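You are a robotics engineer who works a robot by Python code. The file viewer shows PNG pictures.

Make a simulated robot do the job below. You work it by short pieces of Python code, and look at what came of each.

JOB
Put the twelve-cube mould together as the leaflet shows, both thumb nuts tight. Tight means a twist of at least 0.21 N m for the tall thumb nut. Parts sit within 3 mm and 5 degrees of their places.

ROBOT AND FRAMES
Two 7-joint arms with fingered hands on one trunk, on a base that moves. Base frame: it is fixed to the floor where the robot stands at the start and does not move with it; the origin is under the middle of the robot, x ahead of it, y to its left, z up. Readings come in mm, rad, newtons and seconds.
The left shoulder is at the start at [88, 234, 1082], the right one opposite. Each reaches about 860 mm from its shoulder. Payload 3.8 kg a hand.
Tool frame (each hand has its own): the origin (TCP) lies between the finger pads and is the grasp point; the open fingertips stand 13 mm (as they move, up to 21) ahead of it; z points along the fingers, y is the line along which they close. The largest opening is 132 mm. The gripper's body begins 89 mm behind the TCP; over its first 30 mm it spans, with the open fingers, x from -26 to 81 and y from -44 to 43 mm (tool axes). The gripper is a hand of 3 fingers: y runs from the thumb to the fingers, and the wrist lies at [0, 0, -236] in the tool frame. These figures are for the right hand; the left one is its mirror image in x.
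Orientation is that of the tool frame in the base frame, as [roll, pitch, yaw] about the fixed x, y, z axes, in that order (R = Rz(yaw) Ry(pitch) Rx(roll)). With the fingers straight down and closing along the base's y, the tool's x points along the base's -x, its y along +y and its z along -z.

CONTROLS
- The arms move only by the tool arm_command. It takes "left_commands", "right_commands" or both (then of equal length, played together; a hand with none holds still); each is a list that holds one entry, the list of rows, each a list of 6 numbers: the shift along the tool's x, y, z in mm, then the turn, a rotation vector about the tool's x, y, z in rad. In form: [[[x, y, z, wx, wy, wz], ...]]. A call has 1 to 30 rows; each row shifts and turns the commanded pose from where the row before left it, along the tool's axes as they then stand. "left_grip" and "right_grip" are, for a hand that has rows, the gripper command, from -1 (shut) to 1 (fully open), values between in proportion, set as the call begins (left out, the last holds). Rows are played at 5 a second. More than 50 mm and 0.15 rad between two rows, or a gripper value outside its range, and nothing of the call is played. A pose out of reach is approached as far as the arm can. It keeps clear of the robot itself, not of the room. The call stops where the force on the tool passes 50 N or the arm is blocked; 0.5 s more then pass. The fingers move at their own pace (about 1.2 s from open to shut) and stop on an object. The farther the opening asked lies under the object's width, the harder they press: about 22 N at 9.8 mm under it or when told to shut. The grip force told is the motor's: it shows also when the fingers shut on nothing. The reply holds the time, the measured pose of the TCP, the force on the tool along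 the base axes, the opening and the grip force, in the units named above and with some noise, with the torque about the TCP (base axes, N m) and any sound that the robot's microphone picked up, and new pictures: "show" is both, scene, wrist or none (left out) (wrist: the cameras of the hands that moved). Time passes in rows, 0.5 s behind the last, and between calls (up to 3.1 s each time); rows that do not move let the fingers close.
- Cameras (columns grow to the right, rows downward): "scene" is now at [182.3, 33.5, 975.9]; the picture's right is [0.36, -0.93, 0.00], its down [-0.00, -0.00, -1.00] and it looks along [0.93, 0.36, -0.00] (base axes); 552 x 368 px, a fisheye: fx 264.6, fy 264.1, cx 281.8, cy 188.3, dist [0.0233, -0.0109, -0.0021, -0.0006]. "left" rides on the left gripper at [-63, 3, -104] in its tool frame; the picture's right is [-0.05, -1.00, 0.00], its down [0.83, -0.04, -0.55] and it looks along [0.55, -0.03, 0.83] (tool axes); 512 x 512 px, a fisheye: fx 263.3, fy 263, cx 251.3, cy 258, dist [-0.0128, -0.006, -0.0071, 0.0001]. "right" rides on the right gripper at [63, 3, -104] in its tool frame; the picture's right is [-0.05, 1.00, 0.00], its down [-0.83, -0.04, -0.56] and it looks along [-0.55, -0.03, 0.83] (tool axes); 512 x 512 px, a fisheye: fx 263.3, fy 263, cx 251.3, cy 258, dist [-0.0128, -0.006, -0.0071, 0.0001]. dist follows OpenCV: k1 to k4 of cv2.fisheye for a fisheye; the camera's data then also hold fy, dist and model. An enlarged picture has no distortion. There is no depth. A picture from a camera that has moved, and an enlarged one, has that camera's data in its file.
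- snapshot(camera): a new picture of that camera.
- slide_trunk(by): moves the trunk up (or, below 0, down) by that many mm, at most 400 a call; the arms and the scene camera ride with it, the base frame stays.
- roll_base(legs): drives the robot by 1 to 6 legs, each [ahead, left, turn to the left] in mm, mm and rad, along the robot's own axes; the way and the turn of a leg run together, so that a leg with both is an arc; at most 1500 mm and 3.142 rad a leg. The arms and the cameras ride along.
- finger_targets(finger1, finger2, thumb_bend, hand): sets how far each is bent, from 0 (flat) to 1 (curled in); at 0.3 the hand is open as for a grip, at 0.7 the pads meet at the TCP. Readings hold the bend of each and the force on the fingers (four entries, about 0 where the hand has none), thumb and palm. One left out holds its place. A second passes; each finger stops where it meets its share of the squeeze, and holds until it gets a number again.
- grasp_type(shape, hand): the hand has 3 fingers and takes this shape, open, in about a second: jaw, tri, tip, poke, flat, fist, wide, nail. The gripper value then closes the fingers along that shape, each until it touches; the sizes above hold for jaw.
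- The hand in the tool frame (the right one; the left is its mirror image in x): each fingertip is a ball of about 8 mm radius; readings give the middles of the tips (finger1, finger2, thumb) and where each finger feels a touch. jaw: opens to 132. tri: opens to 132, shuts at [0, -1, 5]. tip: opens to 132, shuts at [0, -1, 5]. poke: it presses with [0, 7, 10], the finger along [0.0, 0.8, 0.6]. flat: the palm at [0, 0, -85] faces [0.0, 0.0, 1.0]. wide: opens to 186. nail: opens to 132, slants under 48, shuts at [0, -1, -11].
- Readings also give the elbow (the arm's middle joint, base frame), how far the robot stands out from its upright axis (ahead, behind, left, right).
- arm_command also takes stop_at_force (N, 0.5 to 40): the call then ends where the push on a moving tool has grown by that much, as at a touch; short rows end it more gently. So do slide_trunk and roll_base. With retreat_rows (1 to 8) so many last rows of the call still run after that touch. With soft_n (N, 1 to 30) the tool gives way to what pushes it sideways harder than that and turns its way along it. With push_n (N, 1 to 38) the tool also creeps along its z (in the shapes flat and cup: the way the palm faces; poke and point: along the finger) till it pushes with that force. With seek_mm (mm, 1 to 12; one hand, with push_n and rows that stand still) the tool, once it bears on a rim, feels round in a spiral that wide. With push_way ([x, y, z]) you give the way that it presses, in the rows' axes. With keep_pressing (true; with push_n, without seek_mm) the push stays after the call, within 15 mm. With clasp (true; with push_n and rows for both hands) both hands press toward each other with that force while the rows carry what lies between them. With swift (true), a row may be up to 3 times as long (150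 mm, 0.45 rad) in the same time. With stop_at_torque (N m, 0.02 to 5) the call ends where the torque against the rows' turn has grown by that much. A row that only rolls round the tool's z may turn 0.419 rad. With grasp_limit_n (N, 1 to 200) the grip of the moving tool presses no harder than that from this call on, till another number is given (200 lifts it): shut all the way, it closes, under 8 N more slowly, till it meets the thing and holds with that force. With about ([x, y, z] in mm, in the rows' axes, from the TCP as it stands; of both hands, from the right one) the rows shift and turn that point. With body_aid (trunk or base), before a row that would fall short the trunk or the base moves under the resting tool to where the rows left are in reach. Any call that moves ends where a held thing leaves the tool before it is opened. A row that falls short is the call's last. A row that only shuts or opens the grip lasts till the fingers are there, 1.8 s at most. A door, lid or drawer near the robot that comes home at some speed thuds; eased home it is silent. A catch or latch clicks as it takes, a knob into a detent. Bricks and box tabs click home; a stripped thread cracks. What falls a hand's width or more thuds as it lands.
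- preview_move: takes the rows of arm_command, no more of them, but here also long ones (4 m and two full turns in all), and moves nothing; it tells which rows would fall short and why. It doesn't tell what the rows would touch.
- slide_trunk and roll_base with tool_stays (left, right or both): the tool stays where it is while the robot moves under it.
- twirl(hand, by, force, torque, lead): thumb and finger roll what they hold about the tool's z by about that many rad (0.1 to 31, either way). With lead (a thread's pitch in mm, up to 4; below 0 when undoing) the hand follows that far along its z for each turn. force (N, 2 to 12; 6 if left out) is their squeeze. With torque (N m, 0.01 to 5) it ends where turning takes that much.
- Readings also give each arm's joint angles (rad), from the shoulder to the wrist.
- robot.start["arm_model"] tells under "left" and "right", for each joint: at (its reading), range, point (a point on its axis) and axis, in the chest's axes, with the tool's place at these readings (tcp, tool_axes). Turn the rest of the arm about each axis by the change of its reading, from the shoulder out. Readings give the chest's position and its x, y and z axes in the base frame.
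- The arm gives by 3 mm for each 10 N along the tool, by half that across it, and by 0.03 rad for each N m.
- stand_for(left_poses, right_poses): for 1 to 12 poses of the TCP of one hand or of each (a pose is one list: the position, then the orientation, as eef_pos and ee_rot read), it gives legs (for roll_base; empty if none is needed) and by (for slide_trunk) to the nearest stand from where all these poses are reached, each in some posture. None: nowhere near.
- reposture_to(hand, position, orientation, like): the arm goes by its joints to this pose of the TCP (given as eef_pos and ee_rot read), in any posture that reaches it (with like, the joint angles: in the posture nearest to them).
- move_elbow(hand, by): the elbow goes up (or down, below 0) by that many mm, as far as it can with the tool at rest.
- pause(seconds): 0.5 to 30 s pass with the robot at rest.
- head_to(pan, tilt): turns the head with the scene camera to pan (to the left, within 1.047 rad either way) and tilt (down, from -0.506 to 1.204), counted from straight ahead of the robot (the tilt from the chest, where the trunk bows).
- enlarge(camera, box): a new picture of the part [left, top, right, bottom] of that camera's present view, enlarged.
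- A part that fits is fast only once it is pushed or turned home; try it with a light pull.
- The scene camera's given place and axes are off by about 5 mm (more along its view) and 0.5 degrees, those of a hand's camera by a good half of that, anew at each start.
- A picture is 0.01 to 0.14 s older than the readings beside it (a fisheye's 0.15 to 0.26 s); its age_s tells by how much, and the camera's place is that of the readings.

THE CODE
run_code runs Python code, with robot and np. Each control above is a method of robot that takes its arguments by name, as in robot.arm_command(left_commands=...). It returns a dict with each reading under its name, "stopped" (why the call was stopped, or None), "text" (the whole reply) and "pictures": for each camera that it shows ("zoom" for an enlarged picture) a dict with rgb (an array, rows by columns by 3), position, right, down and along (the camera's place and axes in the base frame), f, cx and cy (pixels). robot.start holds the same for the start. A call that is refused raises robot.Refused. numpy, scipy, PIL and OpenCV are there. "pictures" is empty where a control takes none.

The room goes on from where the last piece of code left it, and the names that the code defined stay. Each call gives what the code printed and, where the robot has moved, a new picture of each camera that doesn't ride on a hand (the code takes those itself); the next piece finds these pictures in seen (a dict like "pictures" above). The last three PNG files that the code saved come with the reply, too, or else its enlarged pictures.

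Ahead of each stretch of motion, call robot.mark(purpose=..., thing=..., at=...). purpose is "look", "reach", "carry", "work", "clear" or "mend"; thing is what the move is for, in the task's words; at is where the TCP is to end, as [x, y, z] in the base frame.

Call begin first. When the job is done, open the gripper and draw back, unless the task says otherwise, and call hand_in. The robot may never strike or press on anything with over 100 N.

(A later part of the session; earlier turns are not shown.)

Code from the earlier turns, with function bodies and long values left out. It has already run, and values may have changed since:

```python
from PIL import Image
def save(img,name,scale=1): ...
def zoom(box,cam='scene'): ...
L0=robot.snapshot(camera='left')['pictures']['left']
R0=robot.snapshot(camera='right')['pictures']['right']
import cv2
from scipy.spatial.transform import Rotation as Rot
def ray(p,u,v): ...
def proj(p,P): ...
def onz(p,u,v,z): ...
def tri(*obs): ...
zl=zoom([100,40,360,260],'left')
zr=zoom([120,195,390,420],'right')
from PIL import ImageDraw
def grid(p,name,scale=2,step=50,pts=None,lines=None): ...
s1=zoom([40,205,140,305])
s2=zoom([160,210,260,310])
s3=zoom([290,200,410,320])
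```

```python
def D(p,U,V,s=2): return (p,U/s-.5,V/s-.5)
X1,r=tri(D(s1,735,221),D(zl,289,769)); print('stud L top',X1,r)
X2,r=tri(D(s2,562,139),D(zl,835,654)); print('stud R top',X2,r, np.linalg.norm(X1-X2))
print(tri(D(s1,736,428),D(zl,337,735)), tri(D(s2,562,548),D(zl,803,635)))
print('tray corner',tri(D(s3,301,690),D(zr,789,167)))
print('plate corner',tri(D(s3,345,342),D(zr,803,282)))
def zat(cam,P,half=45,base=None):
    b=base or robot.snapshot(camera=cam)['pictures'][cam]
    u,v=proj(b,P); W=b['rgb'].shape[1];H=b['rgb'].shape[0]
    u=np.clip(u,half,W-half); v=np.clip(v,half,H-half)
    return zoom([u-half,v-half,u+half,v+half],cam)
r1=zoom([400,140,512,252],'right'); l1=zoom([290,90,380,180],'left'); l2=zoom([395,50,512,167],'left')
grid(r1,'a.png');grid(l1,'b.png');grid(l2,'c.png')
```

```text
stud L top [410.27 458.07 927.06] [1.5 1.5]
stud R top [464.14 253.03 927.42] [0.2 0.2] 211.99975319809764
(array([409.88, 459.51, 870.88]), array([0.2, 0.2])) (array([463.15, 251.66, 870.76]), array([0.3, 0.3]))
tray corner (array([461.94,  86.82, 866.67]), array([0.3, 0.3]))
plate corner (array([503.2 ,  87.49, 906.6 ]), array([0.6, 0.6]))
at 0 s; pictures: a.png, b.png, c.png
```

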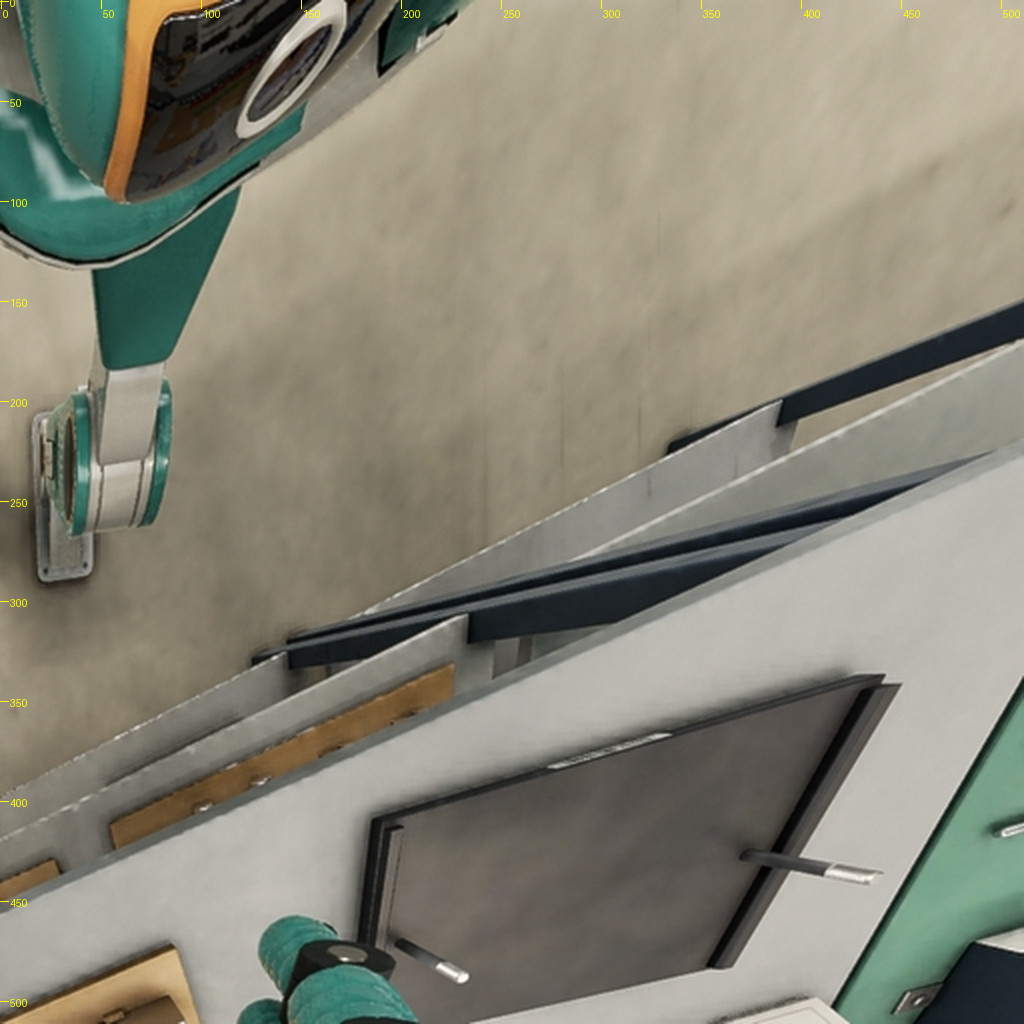

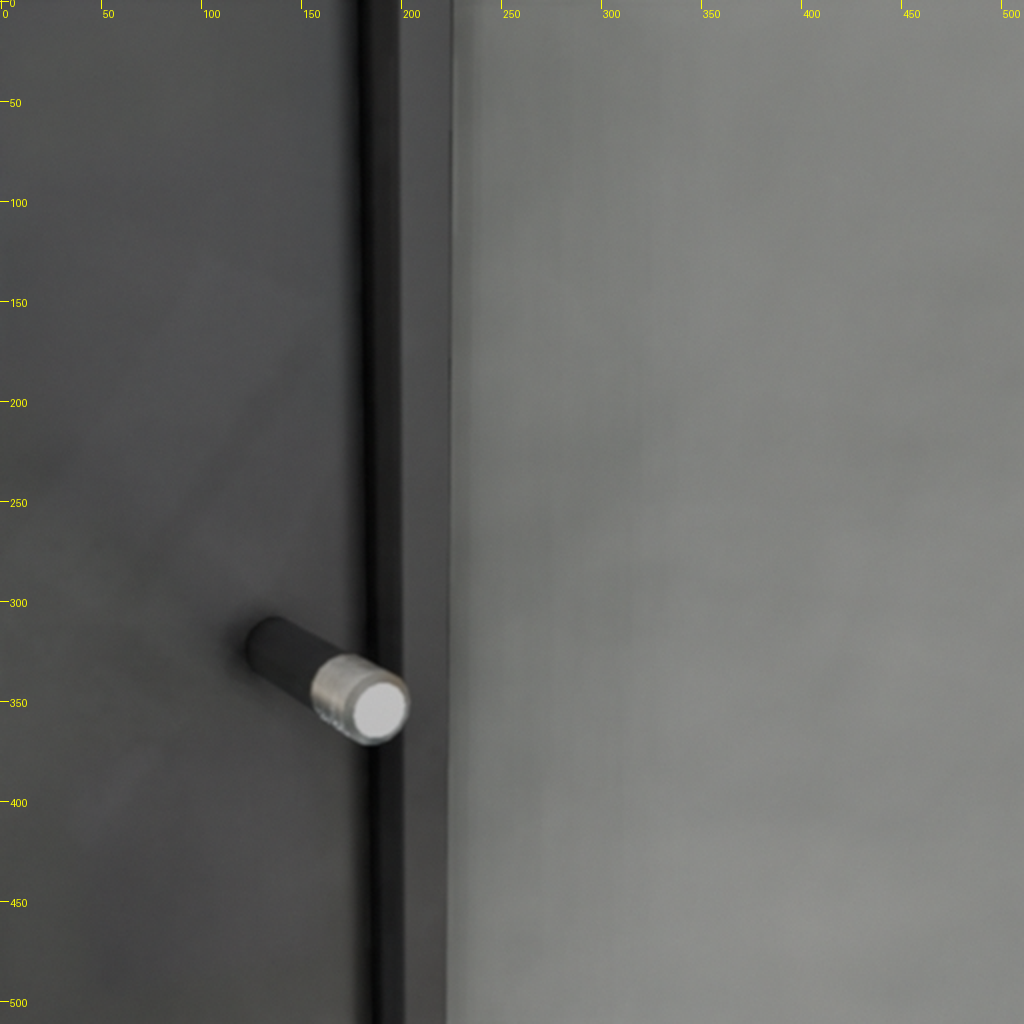

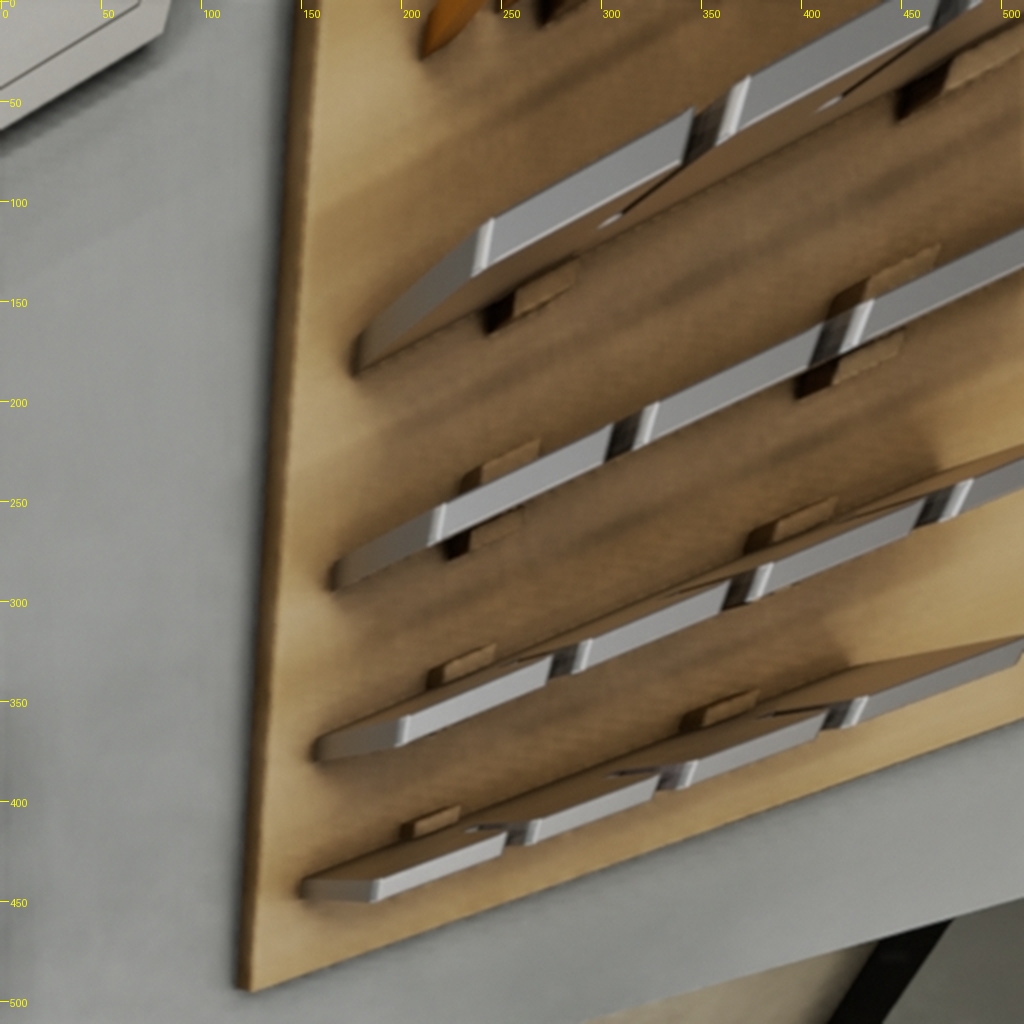

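```python
print(tri(D(s2,562,139),D(l1,379,710),D(r1,463,977)))
print(tri(D(s1,735,221),D(zl,289,769),D(r1,877,878)))
def ortho(ps,x0,x1,y0,y1,z,res=0.5,O=(0,0),ang=0):
    # picture: up = +x, left = +y  (frame rotated by ang about O)
    xs=np.arange(x1,x0,-res); ys=np.arange(y1,y0,-res)
    Y,X=np.meshgrid(ys,xs); c,s=np.cos(ang),np.sin(ang)
    P=np.stack([O[0]+c*X-s*Y,O[1]+s*X+c*Y,np.full_like(X,z)],-1)
    out=np.zeros(X.shape+(3,),np.uint8)
    for p in ps:
        uv=proj(p,P).astype(np.float32); H,W=p['rgb'].shape[:2]
        ok=(uv[...,0]>=0)&(uv[...,0]<W-1)&(uv[...,1]>=0)&(uv[...,1]<H-1)&((P-p['position'])@p['along']>0)
        im=cv2.remap(p['rgb'],uv[...,0],uv[...,1],cv2.INTER_CUBIC)
        out[ok]=im[ok]
    return out
def orthoim(ps,x0,x1,y0,y1,z,res=0.5,O=(0,0),ang=0,name=None,step=20,gridl=False,gain=1):
    a=ortho(ps,x0,x1,y0,y1,z,res,O,ang)
    if gain!=1: a=np.clip(a.astype(float)*gain,0,255).astype(np.uint8)
    im=Image.fromarray(a); d=ImageDraw.Draw(im)
    for x in np.arange(np.ceil(x0/step)*step,x1,step):
        v=(x1-x)/res; d.line([(0,v),(10,v)],fill=(255,255,0)); d.text((12,v-5),'%g'%x,fill=(255,255,0))
        if gridl:
            for y in np.arange(np.ceil(y0/step)*step,y1,step):
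                u=(y1-y)/res; d.line([(u-2,v),(u+2,v)],fill=(255,0,255));d.line([(u,v-2),(u,v+2)],fill=(255,0,255))
    for y in np.arange(np.ceil(y0/step)*step,y1,step):
        u=(y1-y)/res; d.line([(u,0),(u,10)],fill=(255,255,0)); d.text((u-8,12),'%g'%y,fill=(255,255,0))
    if name: im.save(name)
    return im
tilesR=[zr]+[zoom([u,v,u+90,v+90],'right') for u in (125,190,255,305) for v in (215,275,330)]
orthoim(tilesR,360,920,-380,140,906.6,0.5,name='a.png',gridl=True)
```

```text
(array([463.86, 252.38, 928.  ]), array([0.5, 0.4, 0.6]))
(array([410.84, 458.35, 928.14]), array([1.8, 1.9, 1.6]))
at 0 s; pictures: a.png
```

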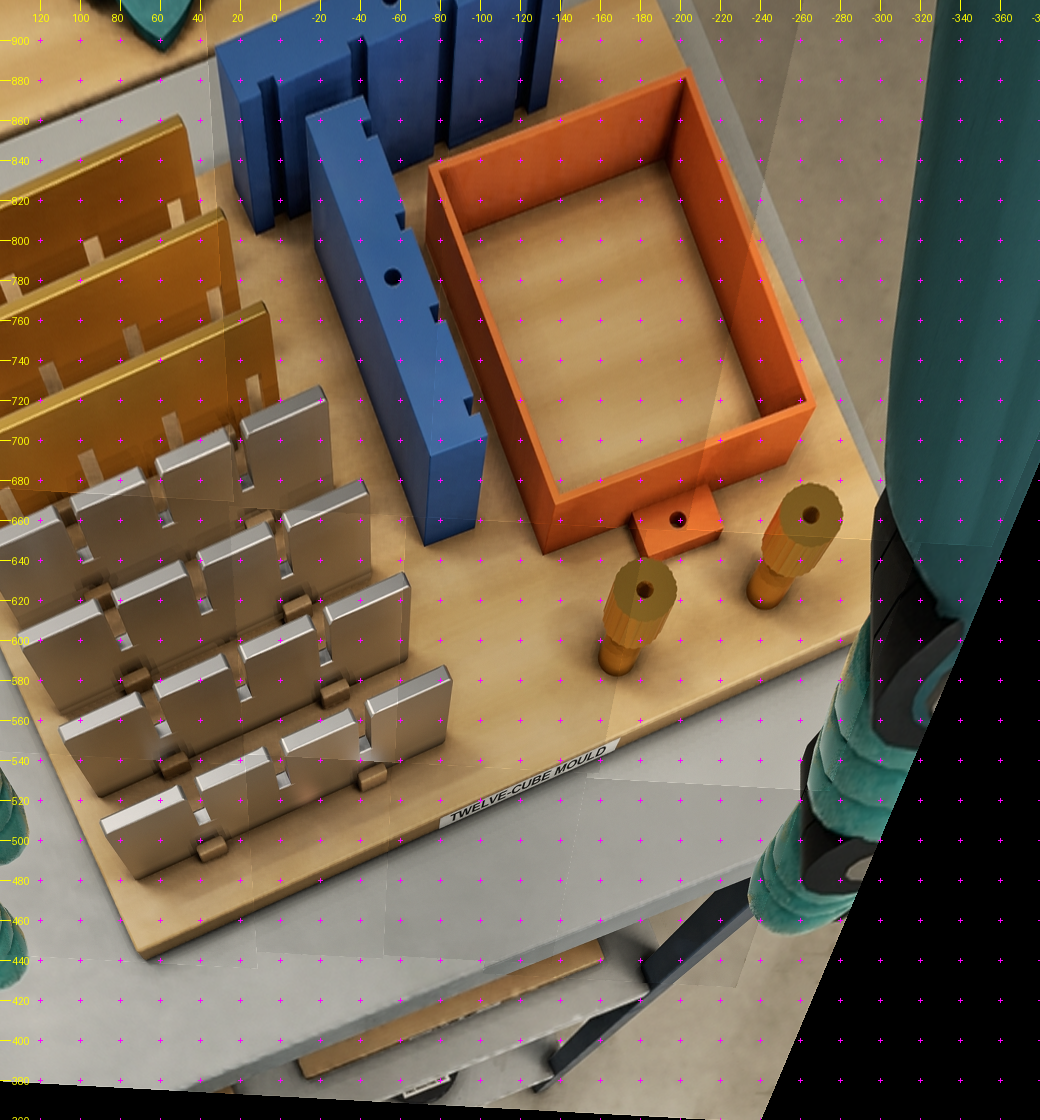

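```python
for i in range(4):
    r=robot.snapshot(camera='right'); p=r['pictures']['right']; print(p['position'],p['along']*100,p['right']*100)
print(r.keys()); print(r['text'])
# table edge
for U,V in [(120,285),(760,0),(450,135)]:
    print(onz(zr,U/2,V/2,856))
print(onz(zl,420/2,1020/2,856),onz(zl,1020/2,840/2,856))
s4=zoom([100,120,290,310]); grid(s4,'a.png')
l3=zoom([270,200,512,442],'left'); grid(l3,'b.png')
r3=zoom([180,0,340,160],'right'); grid(r3,'c.png')
```

```text
[ 305.3  -49.4 1211.3] [ 55.53  -2.83 -83.12] [ 5.37 99.86  0.18]
[ 305.3  -49.4 1211.3] [ 55.53  -2.83 -83.12] [ 5.37 99.86  0.18]
[ 305.3  -49.4 1211.3] [ 55.53  -2.83 -83.12] [ 5.37 99.86  0.18]
[ 305.3  -49.4 1211.3] [ 55.53  -2.83 -83.12] [ 5.37 99.86  0.18]
dict_keys(['stopped', 'text', 'taken', 'pictures'])
taken
[ 517.89 -267.19  856.  ]
[386.21  65.5  856.  ]
[441.28 -77.44 856.  ]
[227.89 446.31 856.  ] [369.89 110.44 856.  ]
at 0 s; pictures: a.png, b.png, c.png
```

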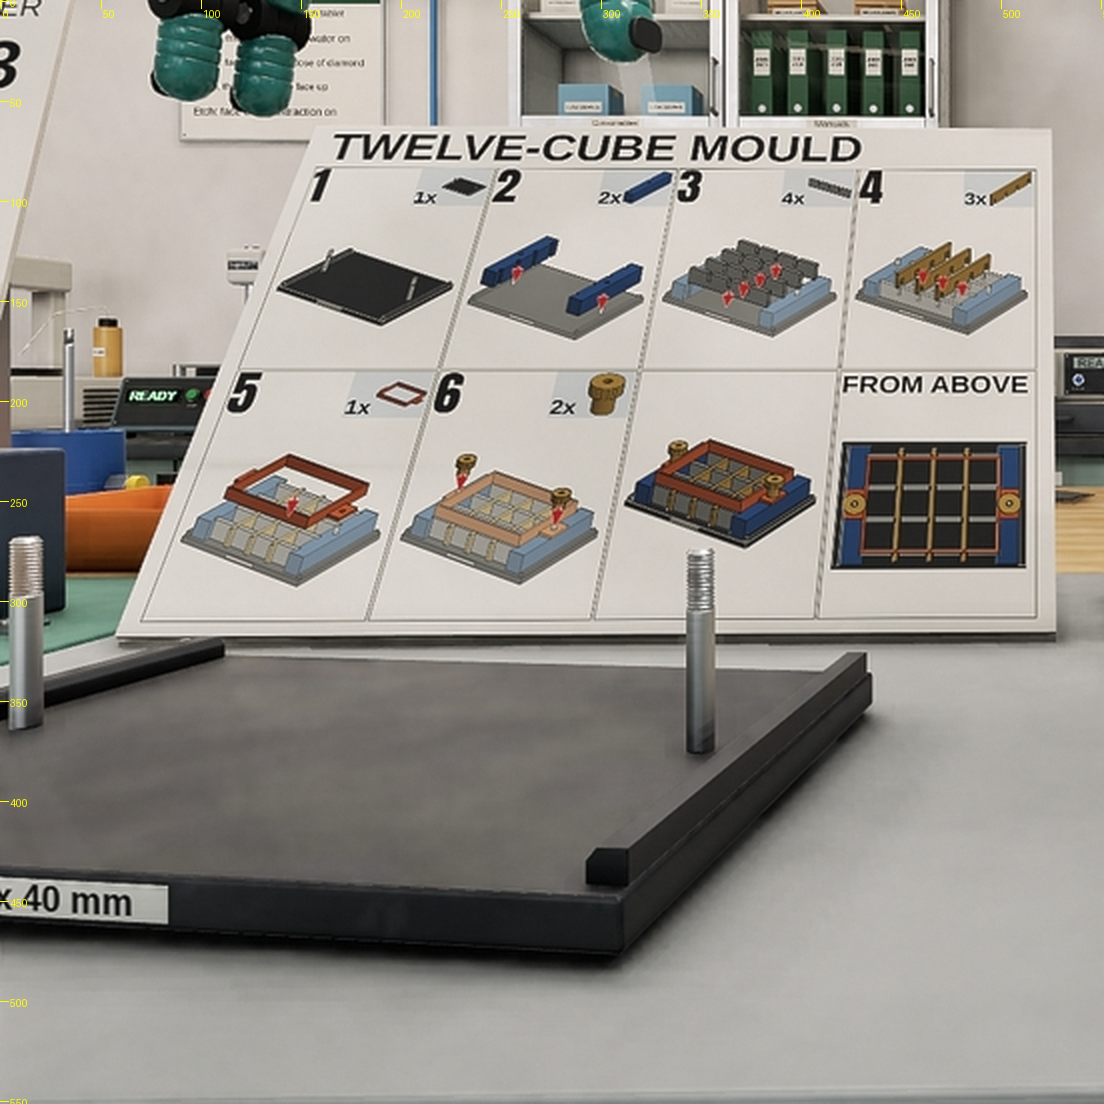

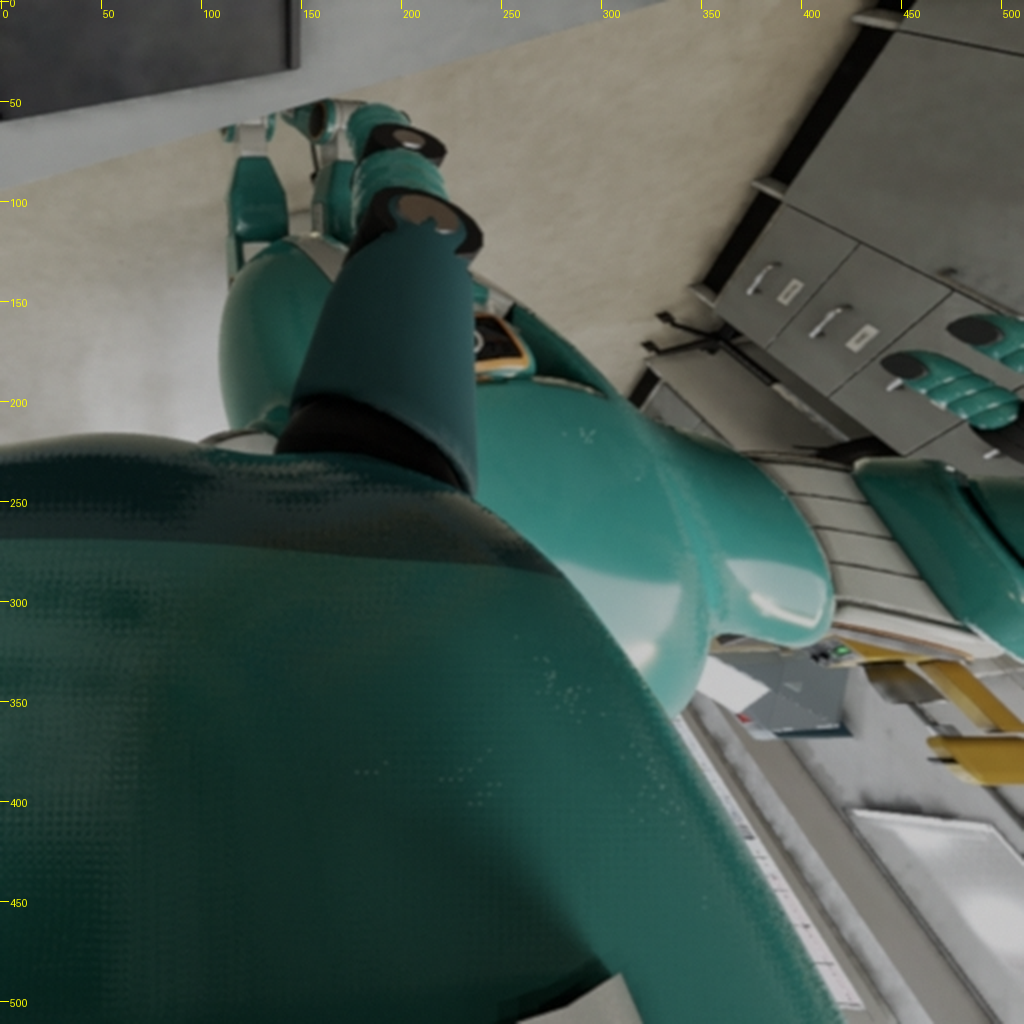

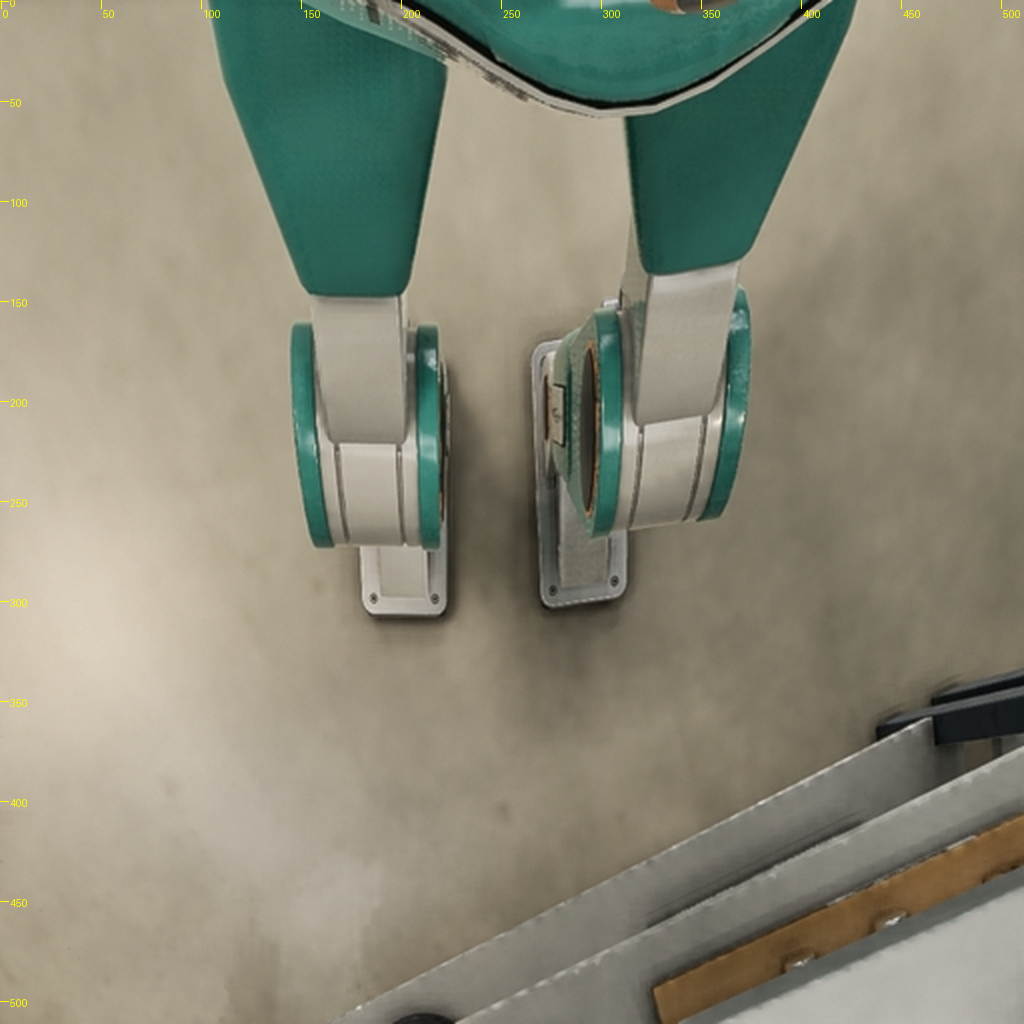

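```python
print('toe',onz(r3,405/2,612/2,15),'knee',[onz(r3,375/2,545/2,z) for z in (300,400,500)],'belly',[onz(r3,600/2,117/2,z) for z in (750,800,850,900)])
print('head',[onz(r1,120/2,203/2,z) for z in (950,1000,1030)])
AM=robot.start['arm_model']
def fk(side,q):
    m=AM[side]; R=np.eye(3); t=np.zeros(3); pts=[];axs=[]
    for i in range(7):
        a=np.array(m['axis'][i]); a/=np.linalg.norm(a); p=np.array(m['point'][i])
        pts.append(R@p+t); axs.append(R@a)
        Ri=Rot.from_rotvec(a*(q[i]-m['at'][i])).as_matrix()
        t=R@(p-Ri@p)+t; R=R@Ri
    return R@np.array(m['tcp'])+t, R@np.array(m['tool_axes']).T, np.array(pts), np.array(axs)
C0=np.array(robot.start['chest position']); CA0=np.array(robot.start['chest axes']).T
for s in ('left','right'):
    P,R,pts,_=fk(s,robot.start[s+'_joint angles']); print(s,C0+CA0@P, '\n',CA0@R,'\n',pts@CA0.T+C0)
    print(np.linalg.norm(pts[3]-pts[1]),np.linalg.norm(pts[5]-pts[3]),np.linalg.norm(P-pts[5]))
for s in ('left','right'):
    P,R,pts,ax=fk(s,np.zeros(7)); print(P,R,pts,ax,sep='\n')
print('leaflet', tri(D(s4,118,637),D(L0,97,205)))
```

```text
toe [ 107.15 -101.66   15.  ] knee [array([ 110.6 , -110.87,  300.  ]), array([ 131.96, -104.13,  400.  ]), array([153.33, -97.38, 500.  ])] belly [array([103.03,  11.81, 750.  ]), array([124.95,   5.18, 800.  ]), array([146.88,  -1.46, 850.  ]), array([168.8 ,  -8.09, 900.  ])]
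head [array([179.6 ,  -1.94, 950.  ]), array([ 203.65,  -11.02, 1000.  ]), array([ 218.08,  -16.47, 1030.  ])]
left [ 433.98  325.82 1075.5 ] 
 [[-1. -0. -0.]
 [-0.  1. -0.]
 [ 0. -0. -1.]] 
 [[  58.86  174.   1065.49]
 [  87.85  234.4  1081.9 ]
 [ 126.56  319.9  1105.16]
 [ 238.5   505.71 1174.38]
 [ 312.68  462.95 1225.69]
 [ 434.16  326.02 1311.86]
 [ 434.04  325.94 1256.9 ]]
323.8120743374042 299.10862290102835 236.35426799965873
right [ 368.27  -53.04 1106.14] 
 [[-1.  0. -0.]
 [ 0.  1. -0.]
 [ 0. -0. -1.]] 
 [[  58.86 -173.8  1065.49]
 [  87.28 -232.9  1087.01]
 [ 173.23 -265.62 1116.94]
 [ 377.72 -317.07 1202.6 ]
 [ 392.6  -234.36 1256.36]
 [ 368.36  -52.9  1342.5 ]
 [ 368.36  -52.88 1287.49]]
323.72330625312514 299.07166267679656 236.3541622170116
[  19.96  242.82 -856.48]
[[ 0.  1. -0.]
 [ 1. -0. -0.]
 [-0. -0. -1.]]
[[  20.    173.9     0.  ]
 [  20.    242.88   -0.02]
 [  19.99  242.91  -96.72]
 [  49.52  242.9  -322.49]
 [  19.92  242.89 -417.81]
 [  19.96  242.83 -620.13]
 [  19.98  242.91 -675.09]]
[[ 0.   -0.96 -0.3 ]
 [ 1.    0.   -0.  ]
 [ 0.    0.    1.  ]
 [ 0.   -1.    0.  ]
 [ 0.    0.    1.  ]
 [-0.   -1.    0.  ]
 [ 0.    0.    1.  ]]
[  20.05 -242.94 -856.39]
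[[ 0.  1.  0.]
 [ 1. -0.  0.]
 [ 0.  0. -1.]]
[[  20.   -173.9     0.  ]
 [  20.   -242.92   -0.06]
 [  19.97 -242.97  -96.77]
 [  49.59 -242.94 -322.43]
 [  20.05 -242.96 -417.72]
 [  20.07 -242.95 -620.04]
 [  20.11 -242.97 -675.05]]
[[ 0.   -0.96  0.3 ]
 [-1.    0.   -0.  ]
 [ 0.    0.   -1.  ]
 [-0.   -1.   -0.  ]
 [ 0.    0.   -1.  ]
 [-0.   -1.   -0.  ]
 [ 0.    0.   -1.  ]]
leaflet (array([534.23, 623.45, 859.7 ]), array([1.6, 1.6]))
at 0 s; pictures: none, as the robot has not moved
```

```python
TH=0.388
def rz(a): c,s=np.cos(a),np.sin(a); return np.array([[c,-s,0],[s,c,0],[0,0,1.]])
def B2W(p): return rz(TH)@np.array(p,float)
def W2B(p): return rz(-TH)@np.array(p,float)
def Rdown(psi):
    return np.array([[-np.sin(psi),np.cos(psi),0],[np.cos(psi),np.sin(psi),0],[0,0,-1.]])
def rpy(R): return Rot.from_matrix(R).as_euler('xyz')
def pose6(P,R): return [float(v) for v in list(P)+list(rpy(R))]
d=np.radians
sL=np.array([410.5,458.5,927.7]); sR=np.array([463.8,252.3,927.7])
PHI=np.arctan2(*(sL-sR)[[1,0]])-np.pi/2; print(np.degrees(PHI),W2B(sL),W2B(sR))
MC=(sL+sR)/2
poses={'bar1':([781,-56,895],TH-d(90)),'bar2':([920,-55,895],TH),'bar2up':([920,-55,980],TH),'g1':([545,2,897],TH),'b3':([825,112,897],TH),
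'collar':([790,-178,885],TH-d(90)),'nut':([675,-273,890],TH),'sL':([410,458,900],PHI+d(90)),'sLup':([410,458,990],PHI+d(90)),'sR':([464,252,900],PHI+d(90)),
'gnear':(list(MC[:2]-72*np.array([np.cos(PHI),np.sin(PHI)]))+[900],PHI),'gfar':(list(MC[:2]+72*np.array([np.cos(PHI),np.sin(PHI)]))+[960],PHI)}
for k,(P,a) in poses.items(): print(k,W2B(P))
r=robot.stand_for(right_poses=[pose6(P,Rdown(a)) for P,a in poses.values()]); print(r)
from scipy.optimize import least_squares
def ik(side,P,R,base,q0,C=C0,CA=CA0,w=0.5):
    Rb=rz(base[2]); Cw=Rb@C+np.array([base[0],base[1],0]); A=Rb@CA
    Pc=A.T@(np.array(P)-Cw); Rc=A.T@R; rg=np.array(AM[side]['range'])
    def f(q):
        p,r,_,_=fk(side,q); return np.r_[p-Pc,200*Rot.from_matrix(r@Rc.T).as_rotvec(),w*(q-q0)]
    s=least_squares(f,np.clip(q0,rg[:,0]+.01,rg[:,1]-.01),bounds=(rg[:,0],rg[:,1]))
    pts=fk(side,s.x)[2]
    return s.x,np.linalg.norm(f(s.x)[:6]),pts@CA.T+C
q0=np.array([1.8,0.6,-0.9,1.3,1.6,-1.6,0.])
for bx,by in [(185,40)]:
    b=B2W([bx,by,0]); 
    for k,(P,a) in poses.items():
        q,e,pts=ik('right',P,Rdown(a),(b[0],b[1],TH),q0); print(k,q,round(e,1),'elbow',pts[3].round(),'wrist',pts[5].round())
```

```text
14.492981836052737 [553.45 269.11 927.7 ] [524.78  58.07 927.7 ]
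bar1 [ 701.76 -347.32  895.  ]
bar2 [ 830.81 -398.98  895.  ]
bar2up [ 830.81 -398.98  980.  ]
g1 [ 505.25 -204.34  897.  ]
b3 [ 806.05 -208.45  897.  ]
collar [ 663.93 -463.66  885.  ]
nut [ 521.54 -508.09  890.  ]
sL [552.8  268.84 900.  ]
sLup [552.8  268.84 990.  ]
sR [524.85  57.72 900.  ]
gnear [467.77 173.29 900.  ]
gfar [610.46 153.9  960.  ]
{'stopped': None, 'text': 'legs: [[225.0, 75.0, 0.0], [0.0, 0.0, 0.524]]\nby: 100.0', 'legs': [[225.0, 75.0, 0.0], [0.0, 0.0, 0.524]], 'by': 100.0, 'pictures': {}}
bar1 [ 1.56  1.53 -0.94  1.67  1.68 -1.64  2.11] 0.0 elbow [ 247. -515. 1107.] wrist [ 517. -387. 1131.]
bar2 [ 1.79  1.12 -0.99  0.77  1.43 -1.73  0.05] 0.0 elbow [ 350. -424. 1089.] wrist [ 646. -439. 1131.]
bar2up [ 1.99  1.08 -1.03  0.61  1.4  -1.86 -0.03] 0.0 elbow [ 360. -400. 1136.] wrist [ 646. -439. 1216.]
g1 [ 1.13  1.32 -0.25  2.51  1.78 -1.94  1.41] 0.0 elbow [ 249. -512. 1020.] wrist [ 320. -244. 1133.]
b3 [ 1.77  1.   -0.95  1.25  1.46 -1.79  0.63] 0.0 elbow [ 368. -396. 1073.] wrist [ 621. -248. 1133.]
collar [ 1.5   1.78 -1.08  1.58  1.79 -1.49  1.78] 0.0 elbow [ 182. -539. 1140.] wrist [ 479. -504. 1121.]
nut [ 1.65  2.24 -1.44  1.93  1.9  -1.31  0.05] 0.0 elbow [  46. -534. 1195.] wrist [ 337. -548. 1126.]
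sL [ 2.14 -0.01 -1.11  1.21  1.5  -1.74  0.23] 0.0 elbow [ 365.  -66. 1088.] wrist [ 368.  229. 1136.]
sLup [ 2.31  0.01 -1.01  1.11  1.61 -1.85  0.19] 0.0 elbow [ 354.  -58. 1144.] wrist [ 368.  229. 1226.]
sR [ 1.9   0.59 -1.04  2.1   1.63 -1.8   0.48] 0.0 elbow [ 410. -264. 1066.] wrist [ 340.   18. 1136.]
gnear [ 2.05  0.22 -1.12  1.86  1.6  -1.76  2.21] 0.0 elbow [ 397. -138. 1081.] wrist [ 283.  133. 1136.]
gfar [ 2.12  0.36 -1.05  1.48  1.63 -1.83  1.73] 0.0 elbow [ 404. -174. 1117.] wrist [ 426.  114. 1196.]
at 0 s; pictures: scene
```

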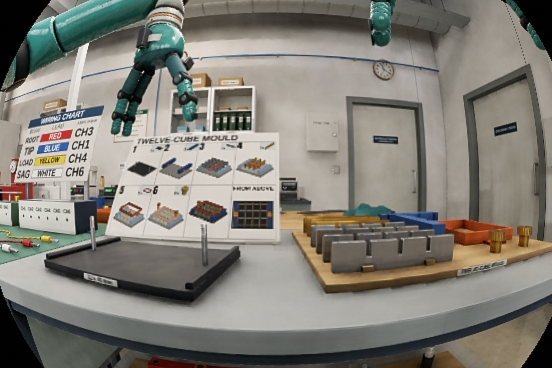

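```python
robot.mark(purpose='reach',thing='blue side bar',at=[781,-56,895])
r=robot.slide_trunk(by=100); print(r['text']); last=r
```

```text
clock: 1.8
left_eef_pos: [436.7, 325.6, 1173.9]
left_ee_rot: [3.14, -0.001, 3.141]
left_ft_force: [0.4, -0.9, 1.2]
left_torque: [-0.01, 0.04, -0.02]
left_finger_gap: 132.0
left_gripper_force: 0.1
left_shape: jaw
left_bend: [0.3, 0.3, 0.3]
left_finger forces: [0.1, 0.0, 0.0, 0.0, 0.0, 0.0]
left_fingertips: [[-11.3, 74.0, 5.0], [11.4, 73.2, 4.3], [0.6, -74.5, 4.0]]
left_joint angles: [1.663, 1.372, -0.876, 1.646, -1.29, 2.016, -0.815]
left_elbow: [224.0, 486.3, 1272.9]
right_eef_pos: [370.4, -52.5, 1205.2]
right_ee_rot: [3.141, -0.004, 3.141]
right_ft_force: [0.0, -0.4, 0.1]
right_torque: [0.0, -0.01, -0.02]
right_finger_gap: 131.7
right_gripper_force: 0.1
right_shape: jaw
right_bend: [0.3, 0.3, 0.3]
right_finger forces: [0.0, 0.0, 0.0, 0.0, 0.0, 0.1]
right_fingertips: [[11.2, 73.7, 4.4], [-11.6, 72.8, 4.2], [0.6, -76.3, 3.7]]
right_joint angles: [1.93, 0.757, -0.86, 1.702, 1.967, -2.018, -0.047]
right_elbow: [328.7, -316.2, 1302.8]
trunk travel left (down, up): [-475.0, 7.0]
robot x, y, heading: [1.2, 2.7, -0.001]
stands out: [523.0, 280.0, 556.0, 384.0]
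chest position: [-7.2, -0.6, 1176.1]
chest axes: [[0.986, -0.0001, -0.1666], [0.0, 1.0, -0.0001], [0.1666, 0.0001, 0.986]]
head pan, tilt: [0.367, 0.003]
at 2 s; pictures: scene
```

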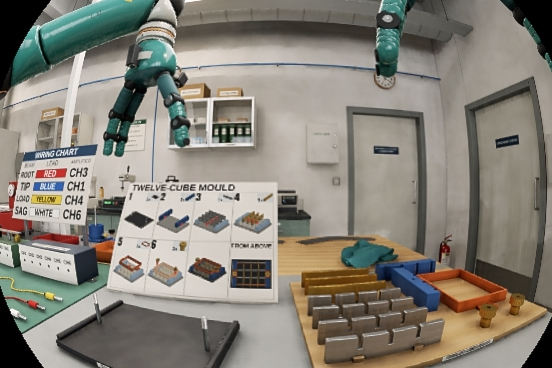

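```python
S1=seen['scene']; print({k:v for k,v in S1.items() if k!='rgb'})
C1=np.array(last['chest position']); CA1=np.array(last['chest axes']).T
r5=zoom([180,0,340,160],'right'); grid(r5,'a.png')
sA=zoom([290,240,440,368]); sB=zoom([370,235,540,368])
grid(sA,'b.png'); grid(sB,'c.png')
l5=zoom([270,200,400,330],'left')
for bx,by,h in [(236,-16,0.524),(225,20,0.45)]:
    b=B2W([bx,by,0]); print(bx,by,h)
    for k,(P,a) in poses.items():
        q,e,pts=ik('right',P,Rdown(a),(b[0],b[1],h),np.array([1.4,0.7,-0.9,1.3,1.6,-1.6,0.]),C1,CA1); print(k,q,round(e,1),'elbow',pts[3].round(),'wrist',pts[5].round())
print(robot.stand_for(right_poses=[pose6(P,Rdown(a)) for P,a in poses.values()])['text'])
```

```text
{'position': array([ 196.9,   33.6, 1103.8]), 'right': array([ 0.36, -0.93, -0.  ]), 'down': array([-0., -0., -1.]), 'along': array([ 0.93,  0.36, -0.  ]), 'f': 264.6, 'cx': 281.8, 'cy': 188.3, 'fy': 264.1, 'dist': array([ 0.02, -0.01, -0.  , -0.  ]), 'model': 'fisheye', 'age_s': 0.204}
236 -16 0.524
bar1 [ 0.96  1.48 -0.9   1.87  1.54 -1.42  2.32] 0.0 elbow [ 160. -538. 1178.] wrist [ 417. -392. 1131.]
bar2 [ 1.16  1.19 -0.93  1.15  1.47 -1.53  0.32] 0.0 elbow [ 240. -486. 1147.] wrist [ 537. -460. 1131.]
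bar2up [ 1.29  1.25 -0.9   1.16  1.51 -1.69  0.33] 0.0 elbow [ 241. -488. 1184.] wrist [ 537. -460. 1216.]
g1 [ 0.62  0.97 -0.47  2.51  1.34 -2.01  1.49] 18.1 elbow [ 173. -483. 1016.] wrist [ 269. -223. 1130.]
b3 [ 1.24  0.96 -0.95  1.42  1.38 -1.62  0.81] 0.0 elbow [ 288. -431. 1126.] wrist [ 539. -268. 1133.]
collar [ 0.97  1.78 -1.17  1.82  1.72 -1.14  2.  ] 0.0 elbow [  94. -552. 1242.] wrist [ 363. -502. 1121.]
nut [ 1.07  2.2  -1.58  2.16  1.74 -0.86  0.28] 0.0 elbow [ -14. -530. 1317.] wrist [ 216. -526. 1126.]
sL [ 1.7  -0.19 -1.2   0.99  1.35 -1.58  0.19] 0.0 elbow [ 299.  -55. 1139.] wrist [ 352.  239. 1136.]
sLup [ 1.87 -0.14 -1.09  1.01  1.47 -1.69  0.21] 0.0 elbow [ 304.  -54. 1193.] wrist [ 352.  239. 1226.]
sR [ 1.41  0.41 -1.18  2.02  1.33 -1.73  0.54] 0.0 elbow [ 346. -258. 1096.] wrist [ 296.   34. 1136.]
gnear [ 1.34 -0.05 -1.08  1.7   1.12 -1.92  2.11] 0.0 elbow [ 305. -125. 1047.] wrist [ 255.  156. 1136.]
gfar [ 1.59  0.19 -1.04  1.45  1.35 -1.79  1.79] 0.0 elbow [ 349. -172. 1138.] wrist [ 394.  117. 1196.]
225 20 0.45
bar1 [ 0.98  1.37 -0.85  1.71  1.5  -1.49  2.18] 0.0 elbow [ 184. -525. 1157.] wrist [ 453. -396. 1131.]
bar2 [ 1.28  1.04 -0.98  0.86  1.44 -1.54  0.13] 0.0 elbow [ 280. -446. 1145.] wrist [ 579. -456. 1131.]
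bar2up [ 1.41  1.09 -0.96  0.88  1.45 -1.69  0.14] 0.0 elbow [ 281. -449. 1185.] wrist [ 579. -456. 1216.]
g1 [ 0.55  1.   -0.38  2.51  1.29 -2.01  1.31] 2.1 elbow [ 156. -492. 1015.] wrist [ 269. -242. 1133.]
b3 [ 1.3   0.89 -0.98  1.27  1.37 -1.61  0.67] 0.0 elbow [ 304. -409. 1129.] wrist [ 566. -264. 1133.]
collar [ 0.96  1.64 -1.06  1.64  1.69 -1.25  1.87] 0.0 elbow [ 125. -549. 1211.] wrist [ 408. -510. 1121.]
nut [ 1.04  2.08 -1.47  1.99  1.8  -0.93  0.16] 0.0 elbow [  19. -541. 1299.] wrist [ 263. -545. 1126.]
sL [ 1.68 -0.14 -1.21  1.1   1.35 -1.6   0.18] 0.0 elbow [ 307.  -69. 1136.] wrist [ 343.  228. 1136.]
sLup [ 1.84 -0.1  -1.1   1.12  1.47 -1.7   0.19] 0.0 elbow [ 312.  -67. 1190.] wrist [ 343.  228. 1226.]
sR [ 1.4   0.46 -1.18  2.05  1.34 -1.72  0.44] 0.0 elbow [ 345. -274. 1098.] wrist [ 302.   19. 1136.]
gnear [ 1.33 -0.   -1.09  1.78  1.14 -1.93  2.07] 0.0 elbow [ 310. -141. 1044.] wrist [ 252.  138. 1136.]
gfar [ 1.58  0.21 -1.04  1.48  1.36 -1.79  1.72] 0.0 elbow [ 350. -180. 1138.] wrist [ 393.  110. 1196.]
legs: [[225.0, 75.0, 0.0], [0.0, 0.0, 0.524]]
by: 0.0
at 2 s; pictures: scene, a.png, b.png, c.png
```

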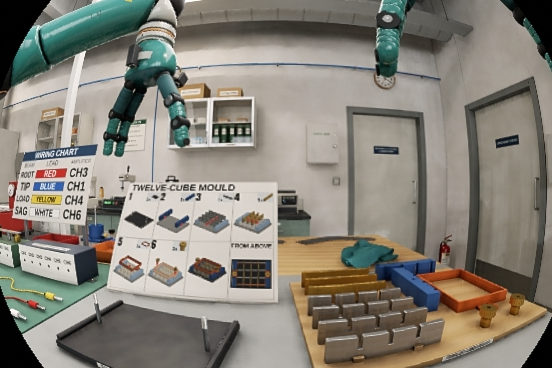

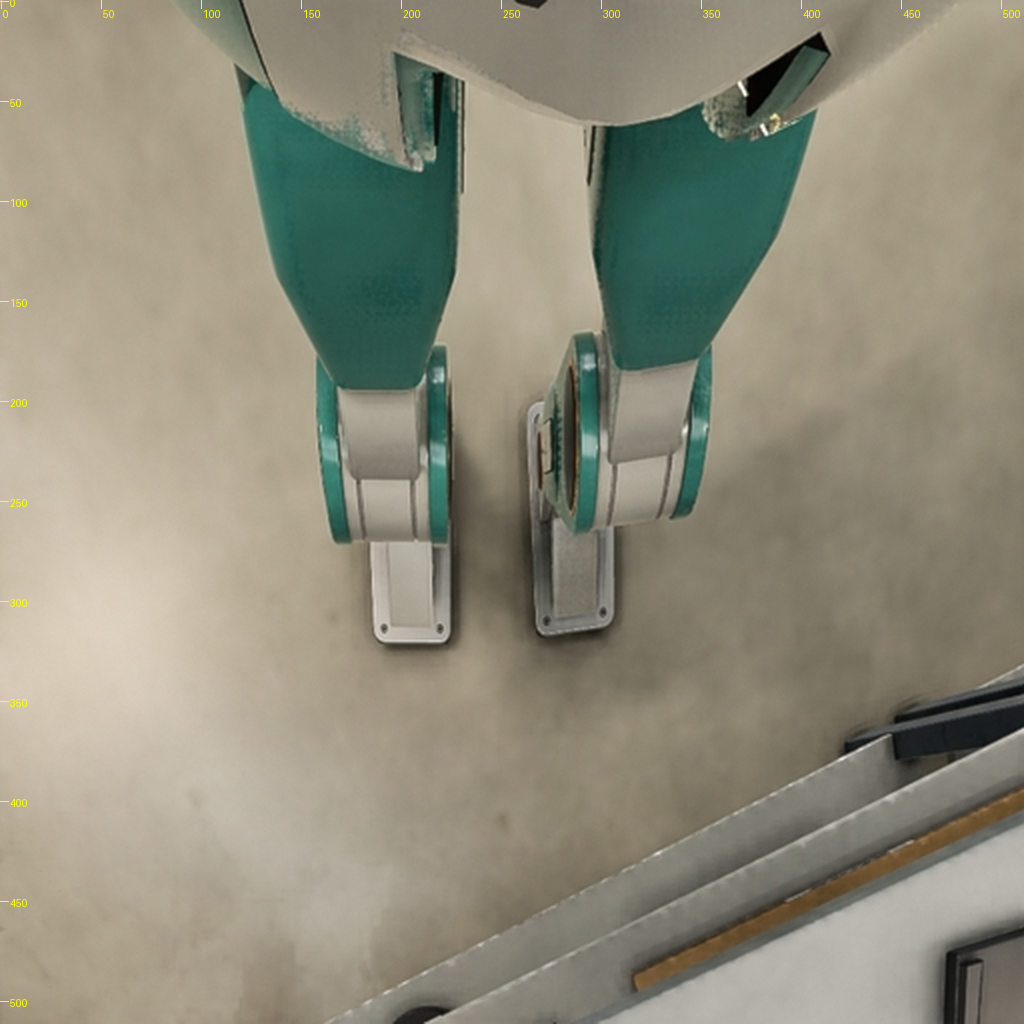

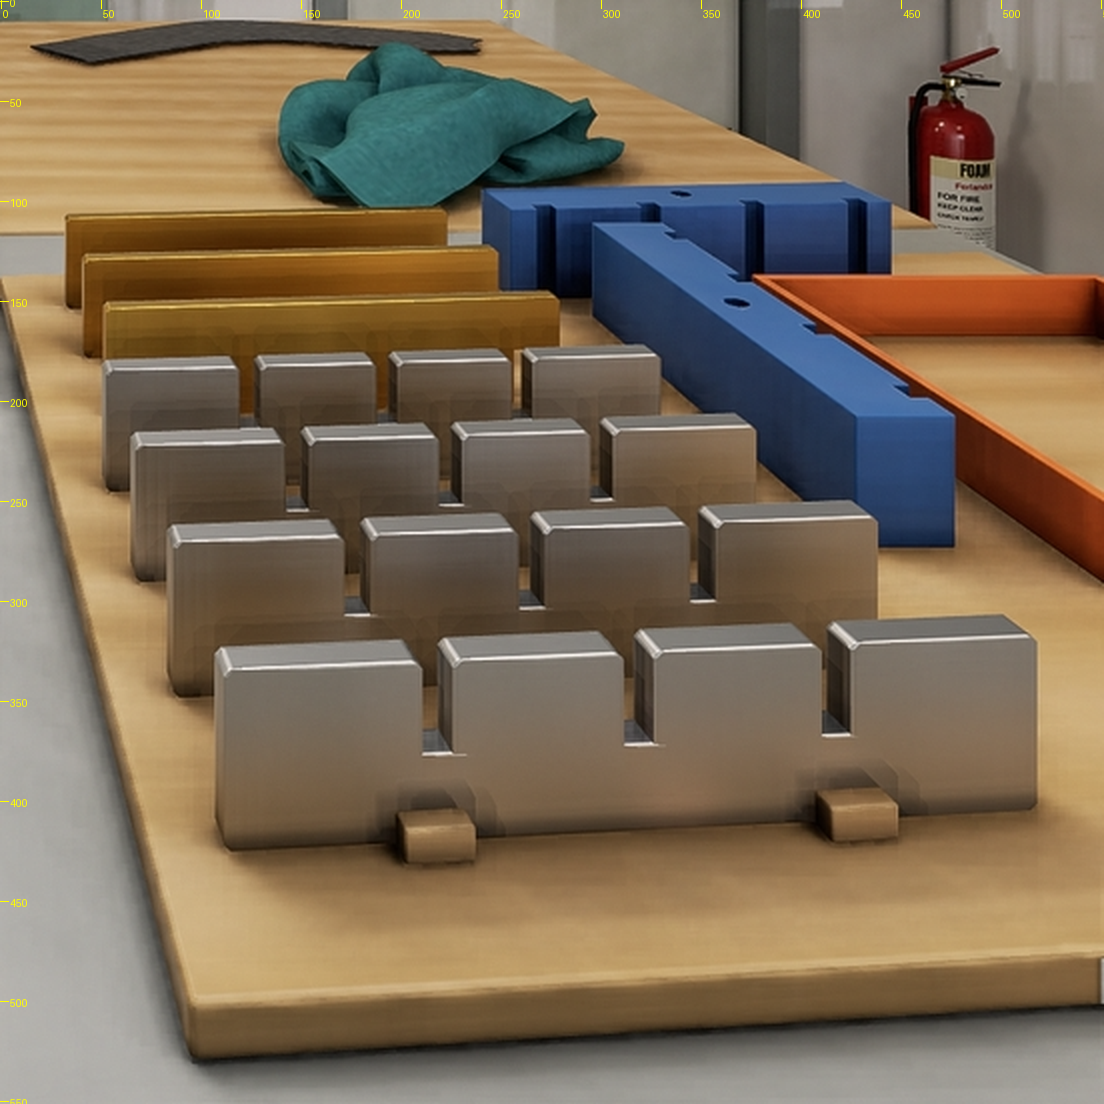

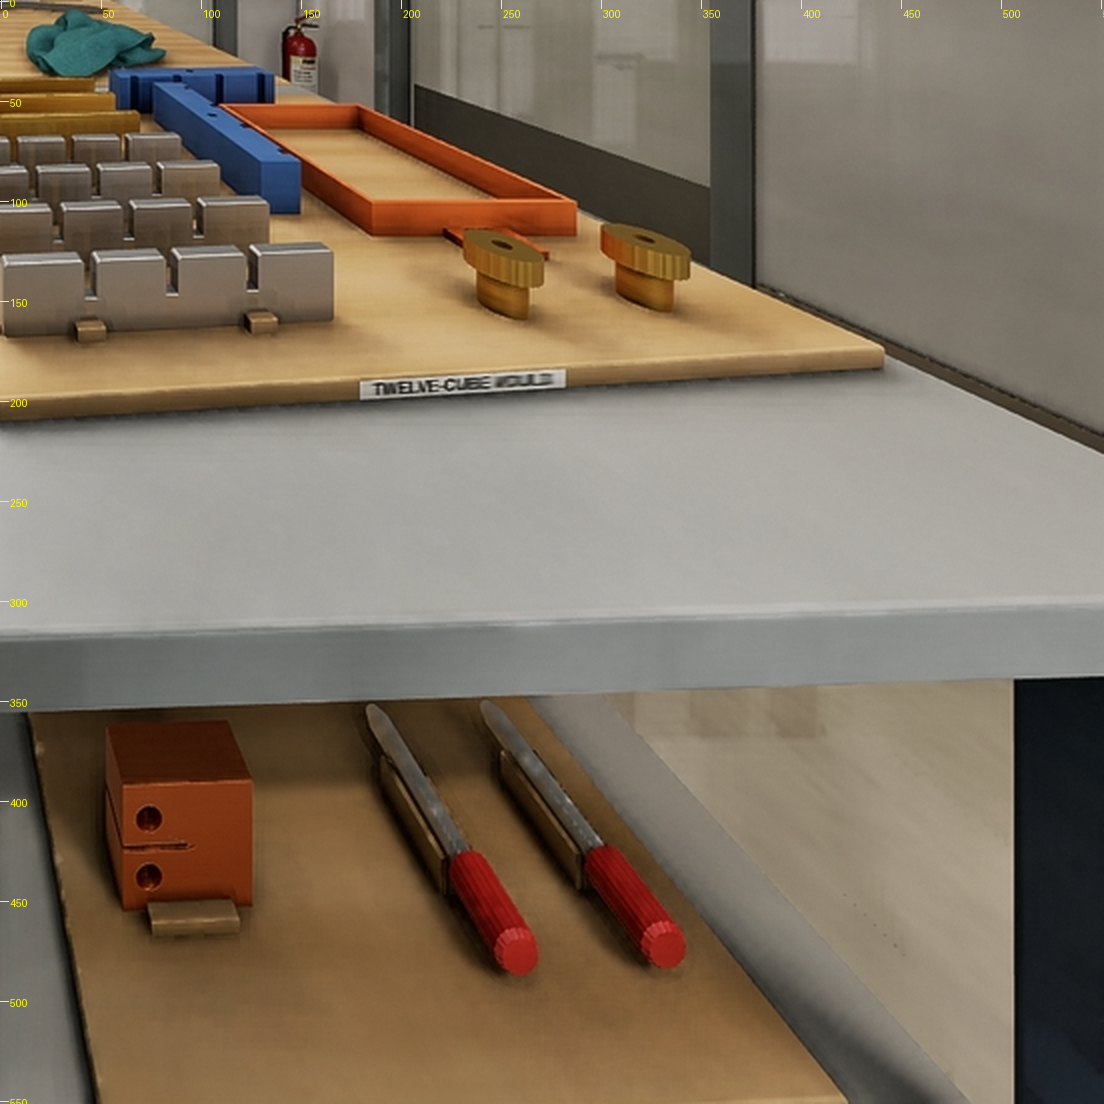

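```python
print([onz(r5,420/2,170/2,z) for z in (700,800,850)],[onz(r5,600/2,125/2,z) for z in (750,850,900)])
sM1=zoom([45,268,145,368]); sM2=zoom([150,268,250,368])
r=robot.roll_base(legs=[[199,21,0.54]]); print(r['text']); last=r
```

```text
[array([ 48.03, -53.69, 700.  ]), array([ 90.67, -52.86, 800.  ]), array([111.99, -52.44, 850.  ])] [array([ 61.96,  25.41, 750.  ]), array([105.93,  12.18, 850.  ]), array([127.91,   5.56, 900.  ])]
clock: 4.1
left_eef_pos: [392.2, 574.3, 1174.3]
left_ee_rot: [3.141, 0.0, -2.605]
left_ft_force: [-0.8, 0.5, -0.2]
left_torque: [0.0, 0.01, 0.01]
left_finger_gap: 132.0
left_gripper_force: 0.0
left_shape: jaw
left_bend: [0.3, 0.3, 0.3]
left_finger forces: [0.0, 0.1, 0.0, 0.0, 0.0, 0.0]
left_fingertips: [[-11.3, 74.0, 5.0], [11.4, 73.2, 4.3], [0.6, -74.5, 4.0]]
left_joint angles: [1.663, 1.372, -0.878, 1.642, -1.288, 2.019, -0.817]
left_elbow: [130.2, 603.0, 1275.0]
right_eef_pos: [528.5, 215.2, 1206.0]
right_ee_rot: [-3.14, 0.003, -2.607]
right_ft_force: [-0.5, 0.7, -0.3]
right_torque: [-0.01, 0.0, 0.01]
right_finger_gap: 131.7
right_gripper_force: 0.1
right_shape: jaw
right_bend: [0.3, 0.3, 0.3]
right_finger forces: [0.0, 0.1, 0.0, 0.1, 0.0, 0.0]
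right_fingertips: [[11.2, 73.7, 4.4], [-11.6, 72.8, 4.2], [0.6, -76.3, 3.7]]
right_joint angles: [1.932, 0.757, -0.86, 1.703, 1.967, -2.016, -0.045]
right_elbow: [628.0, -31.4, 1302.4]
trunk travel left (down, up): [-473.0, 9.0]
robot x, y, heading: [186.8, 68.3, 0.538]
stands out: [522.0, 280.0, 556.0, 384.0]
chest position: [176.7, 67.4, 1176.9]
chest axes: [[0.8479, 0.5036, -0.1657], [-0.5107, 0.8598, -0.0002], [0.1423, 0.0848, 0.9862]]
head pan, tilt: [0.367, 0.003]
at 4 s; pictures: scene, 048_zoom.png, 049_zoom.png
```

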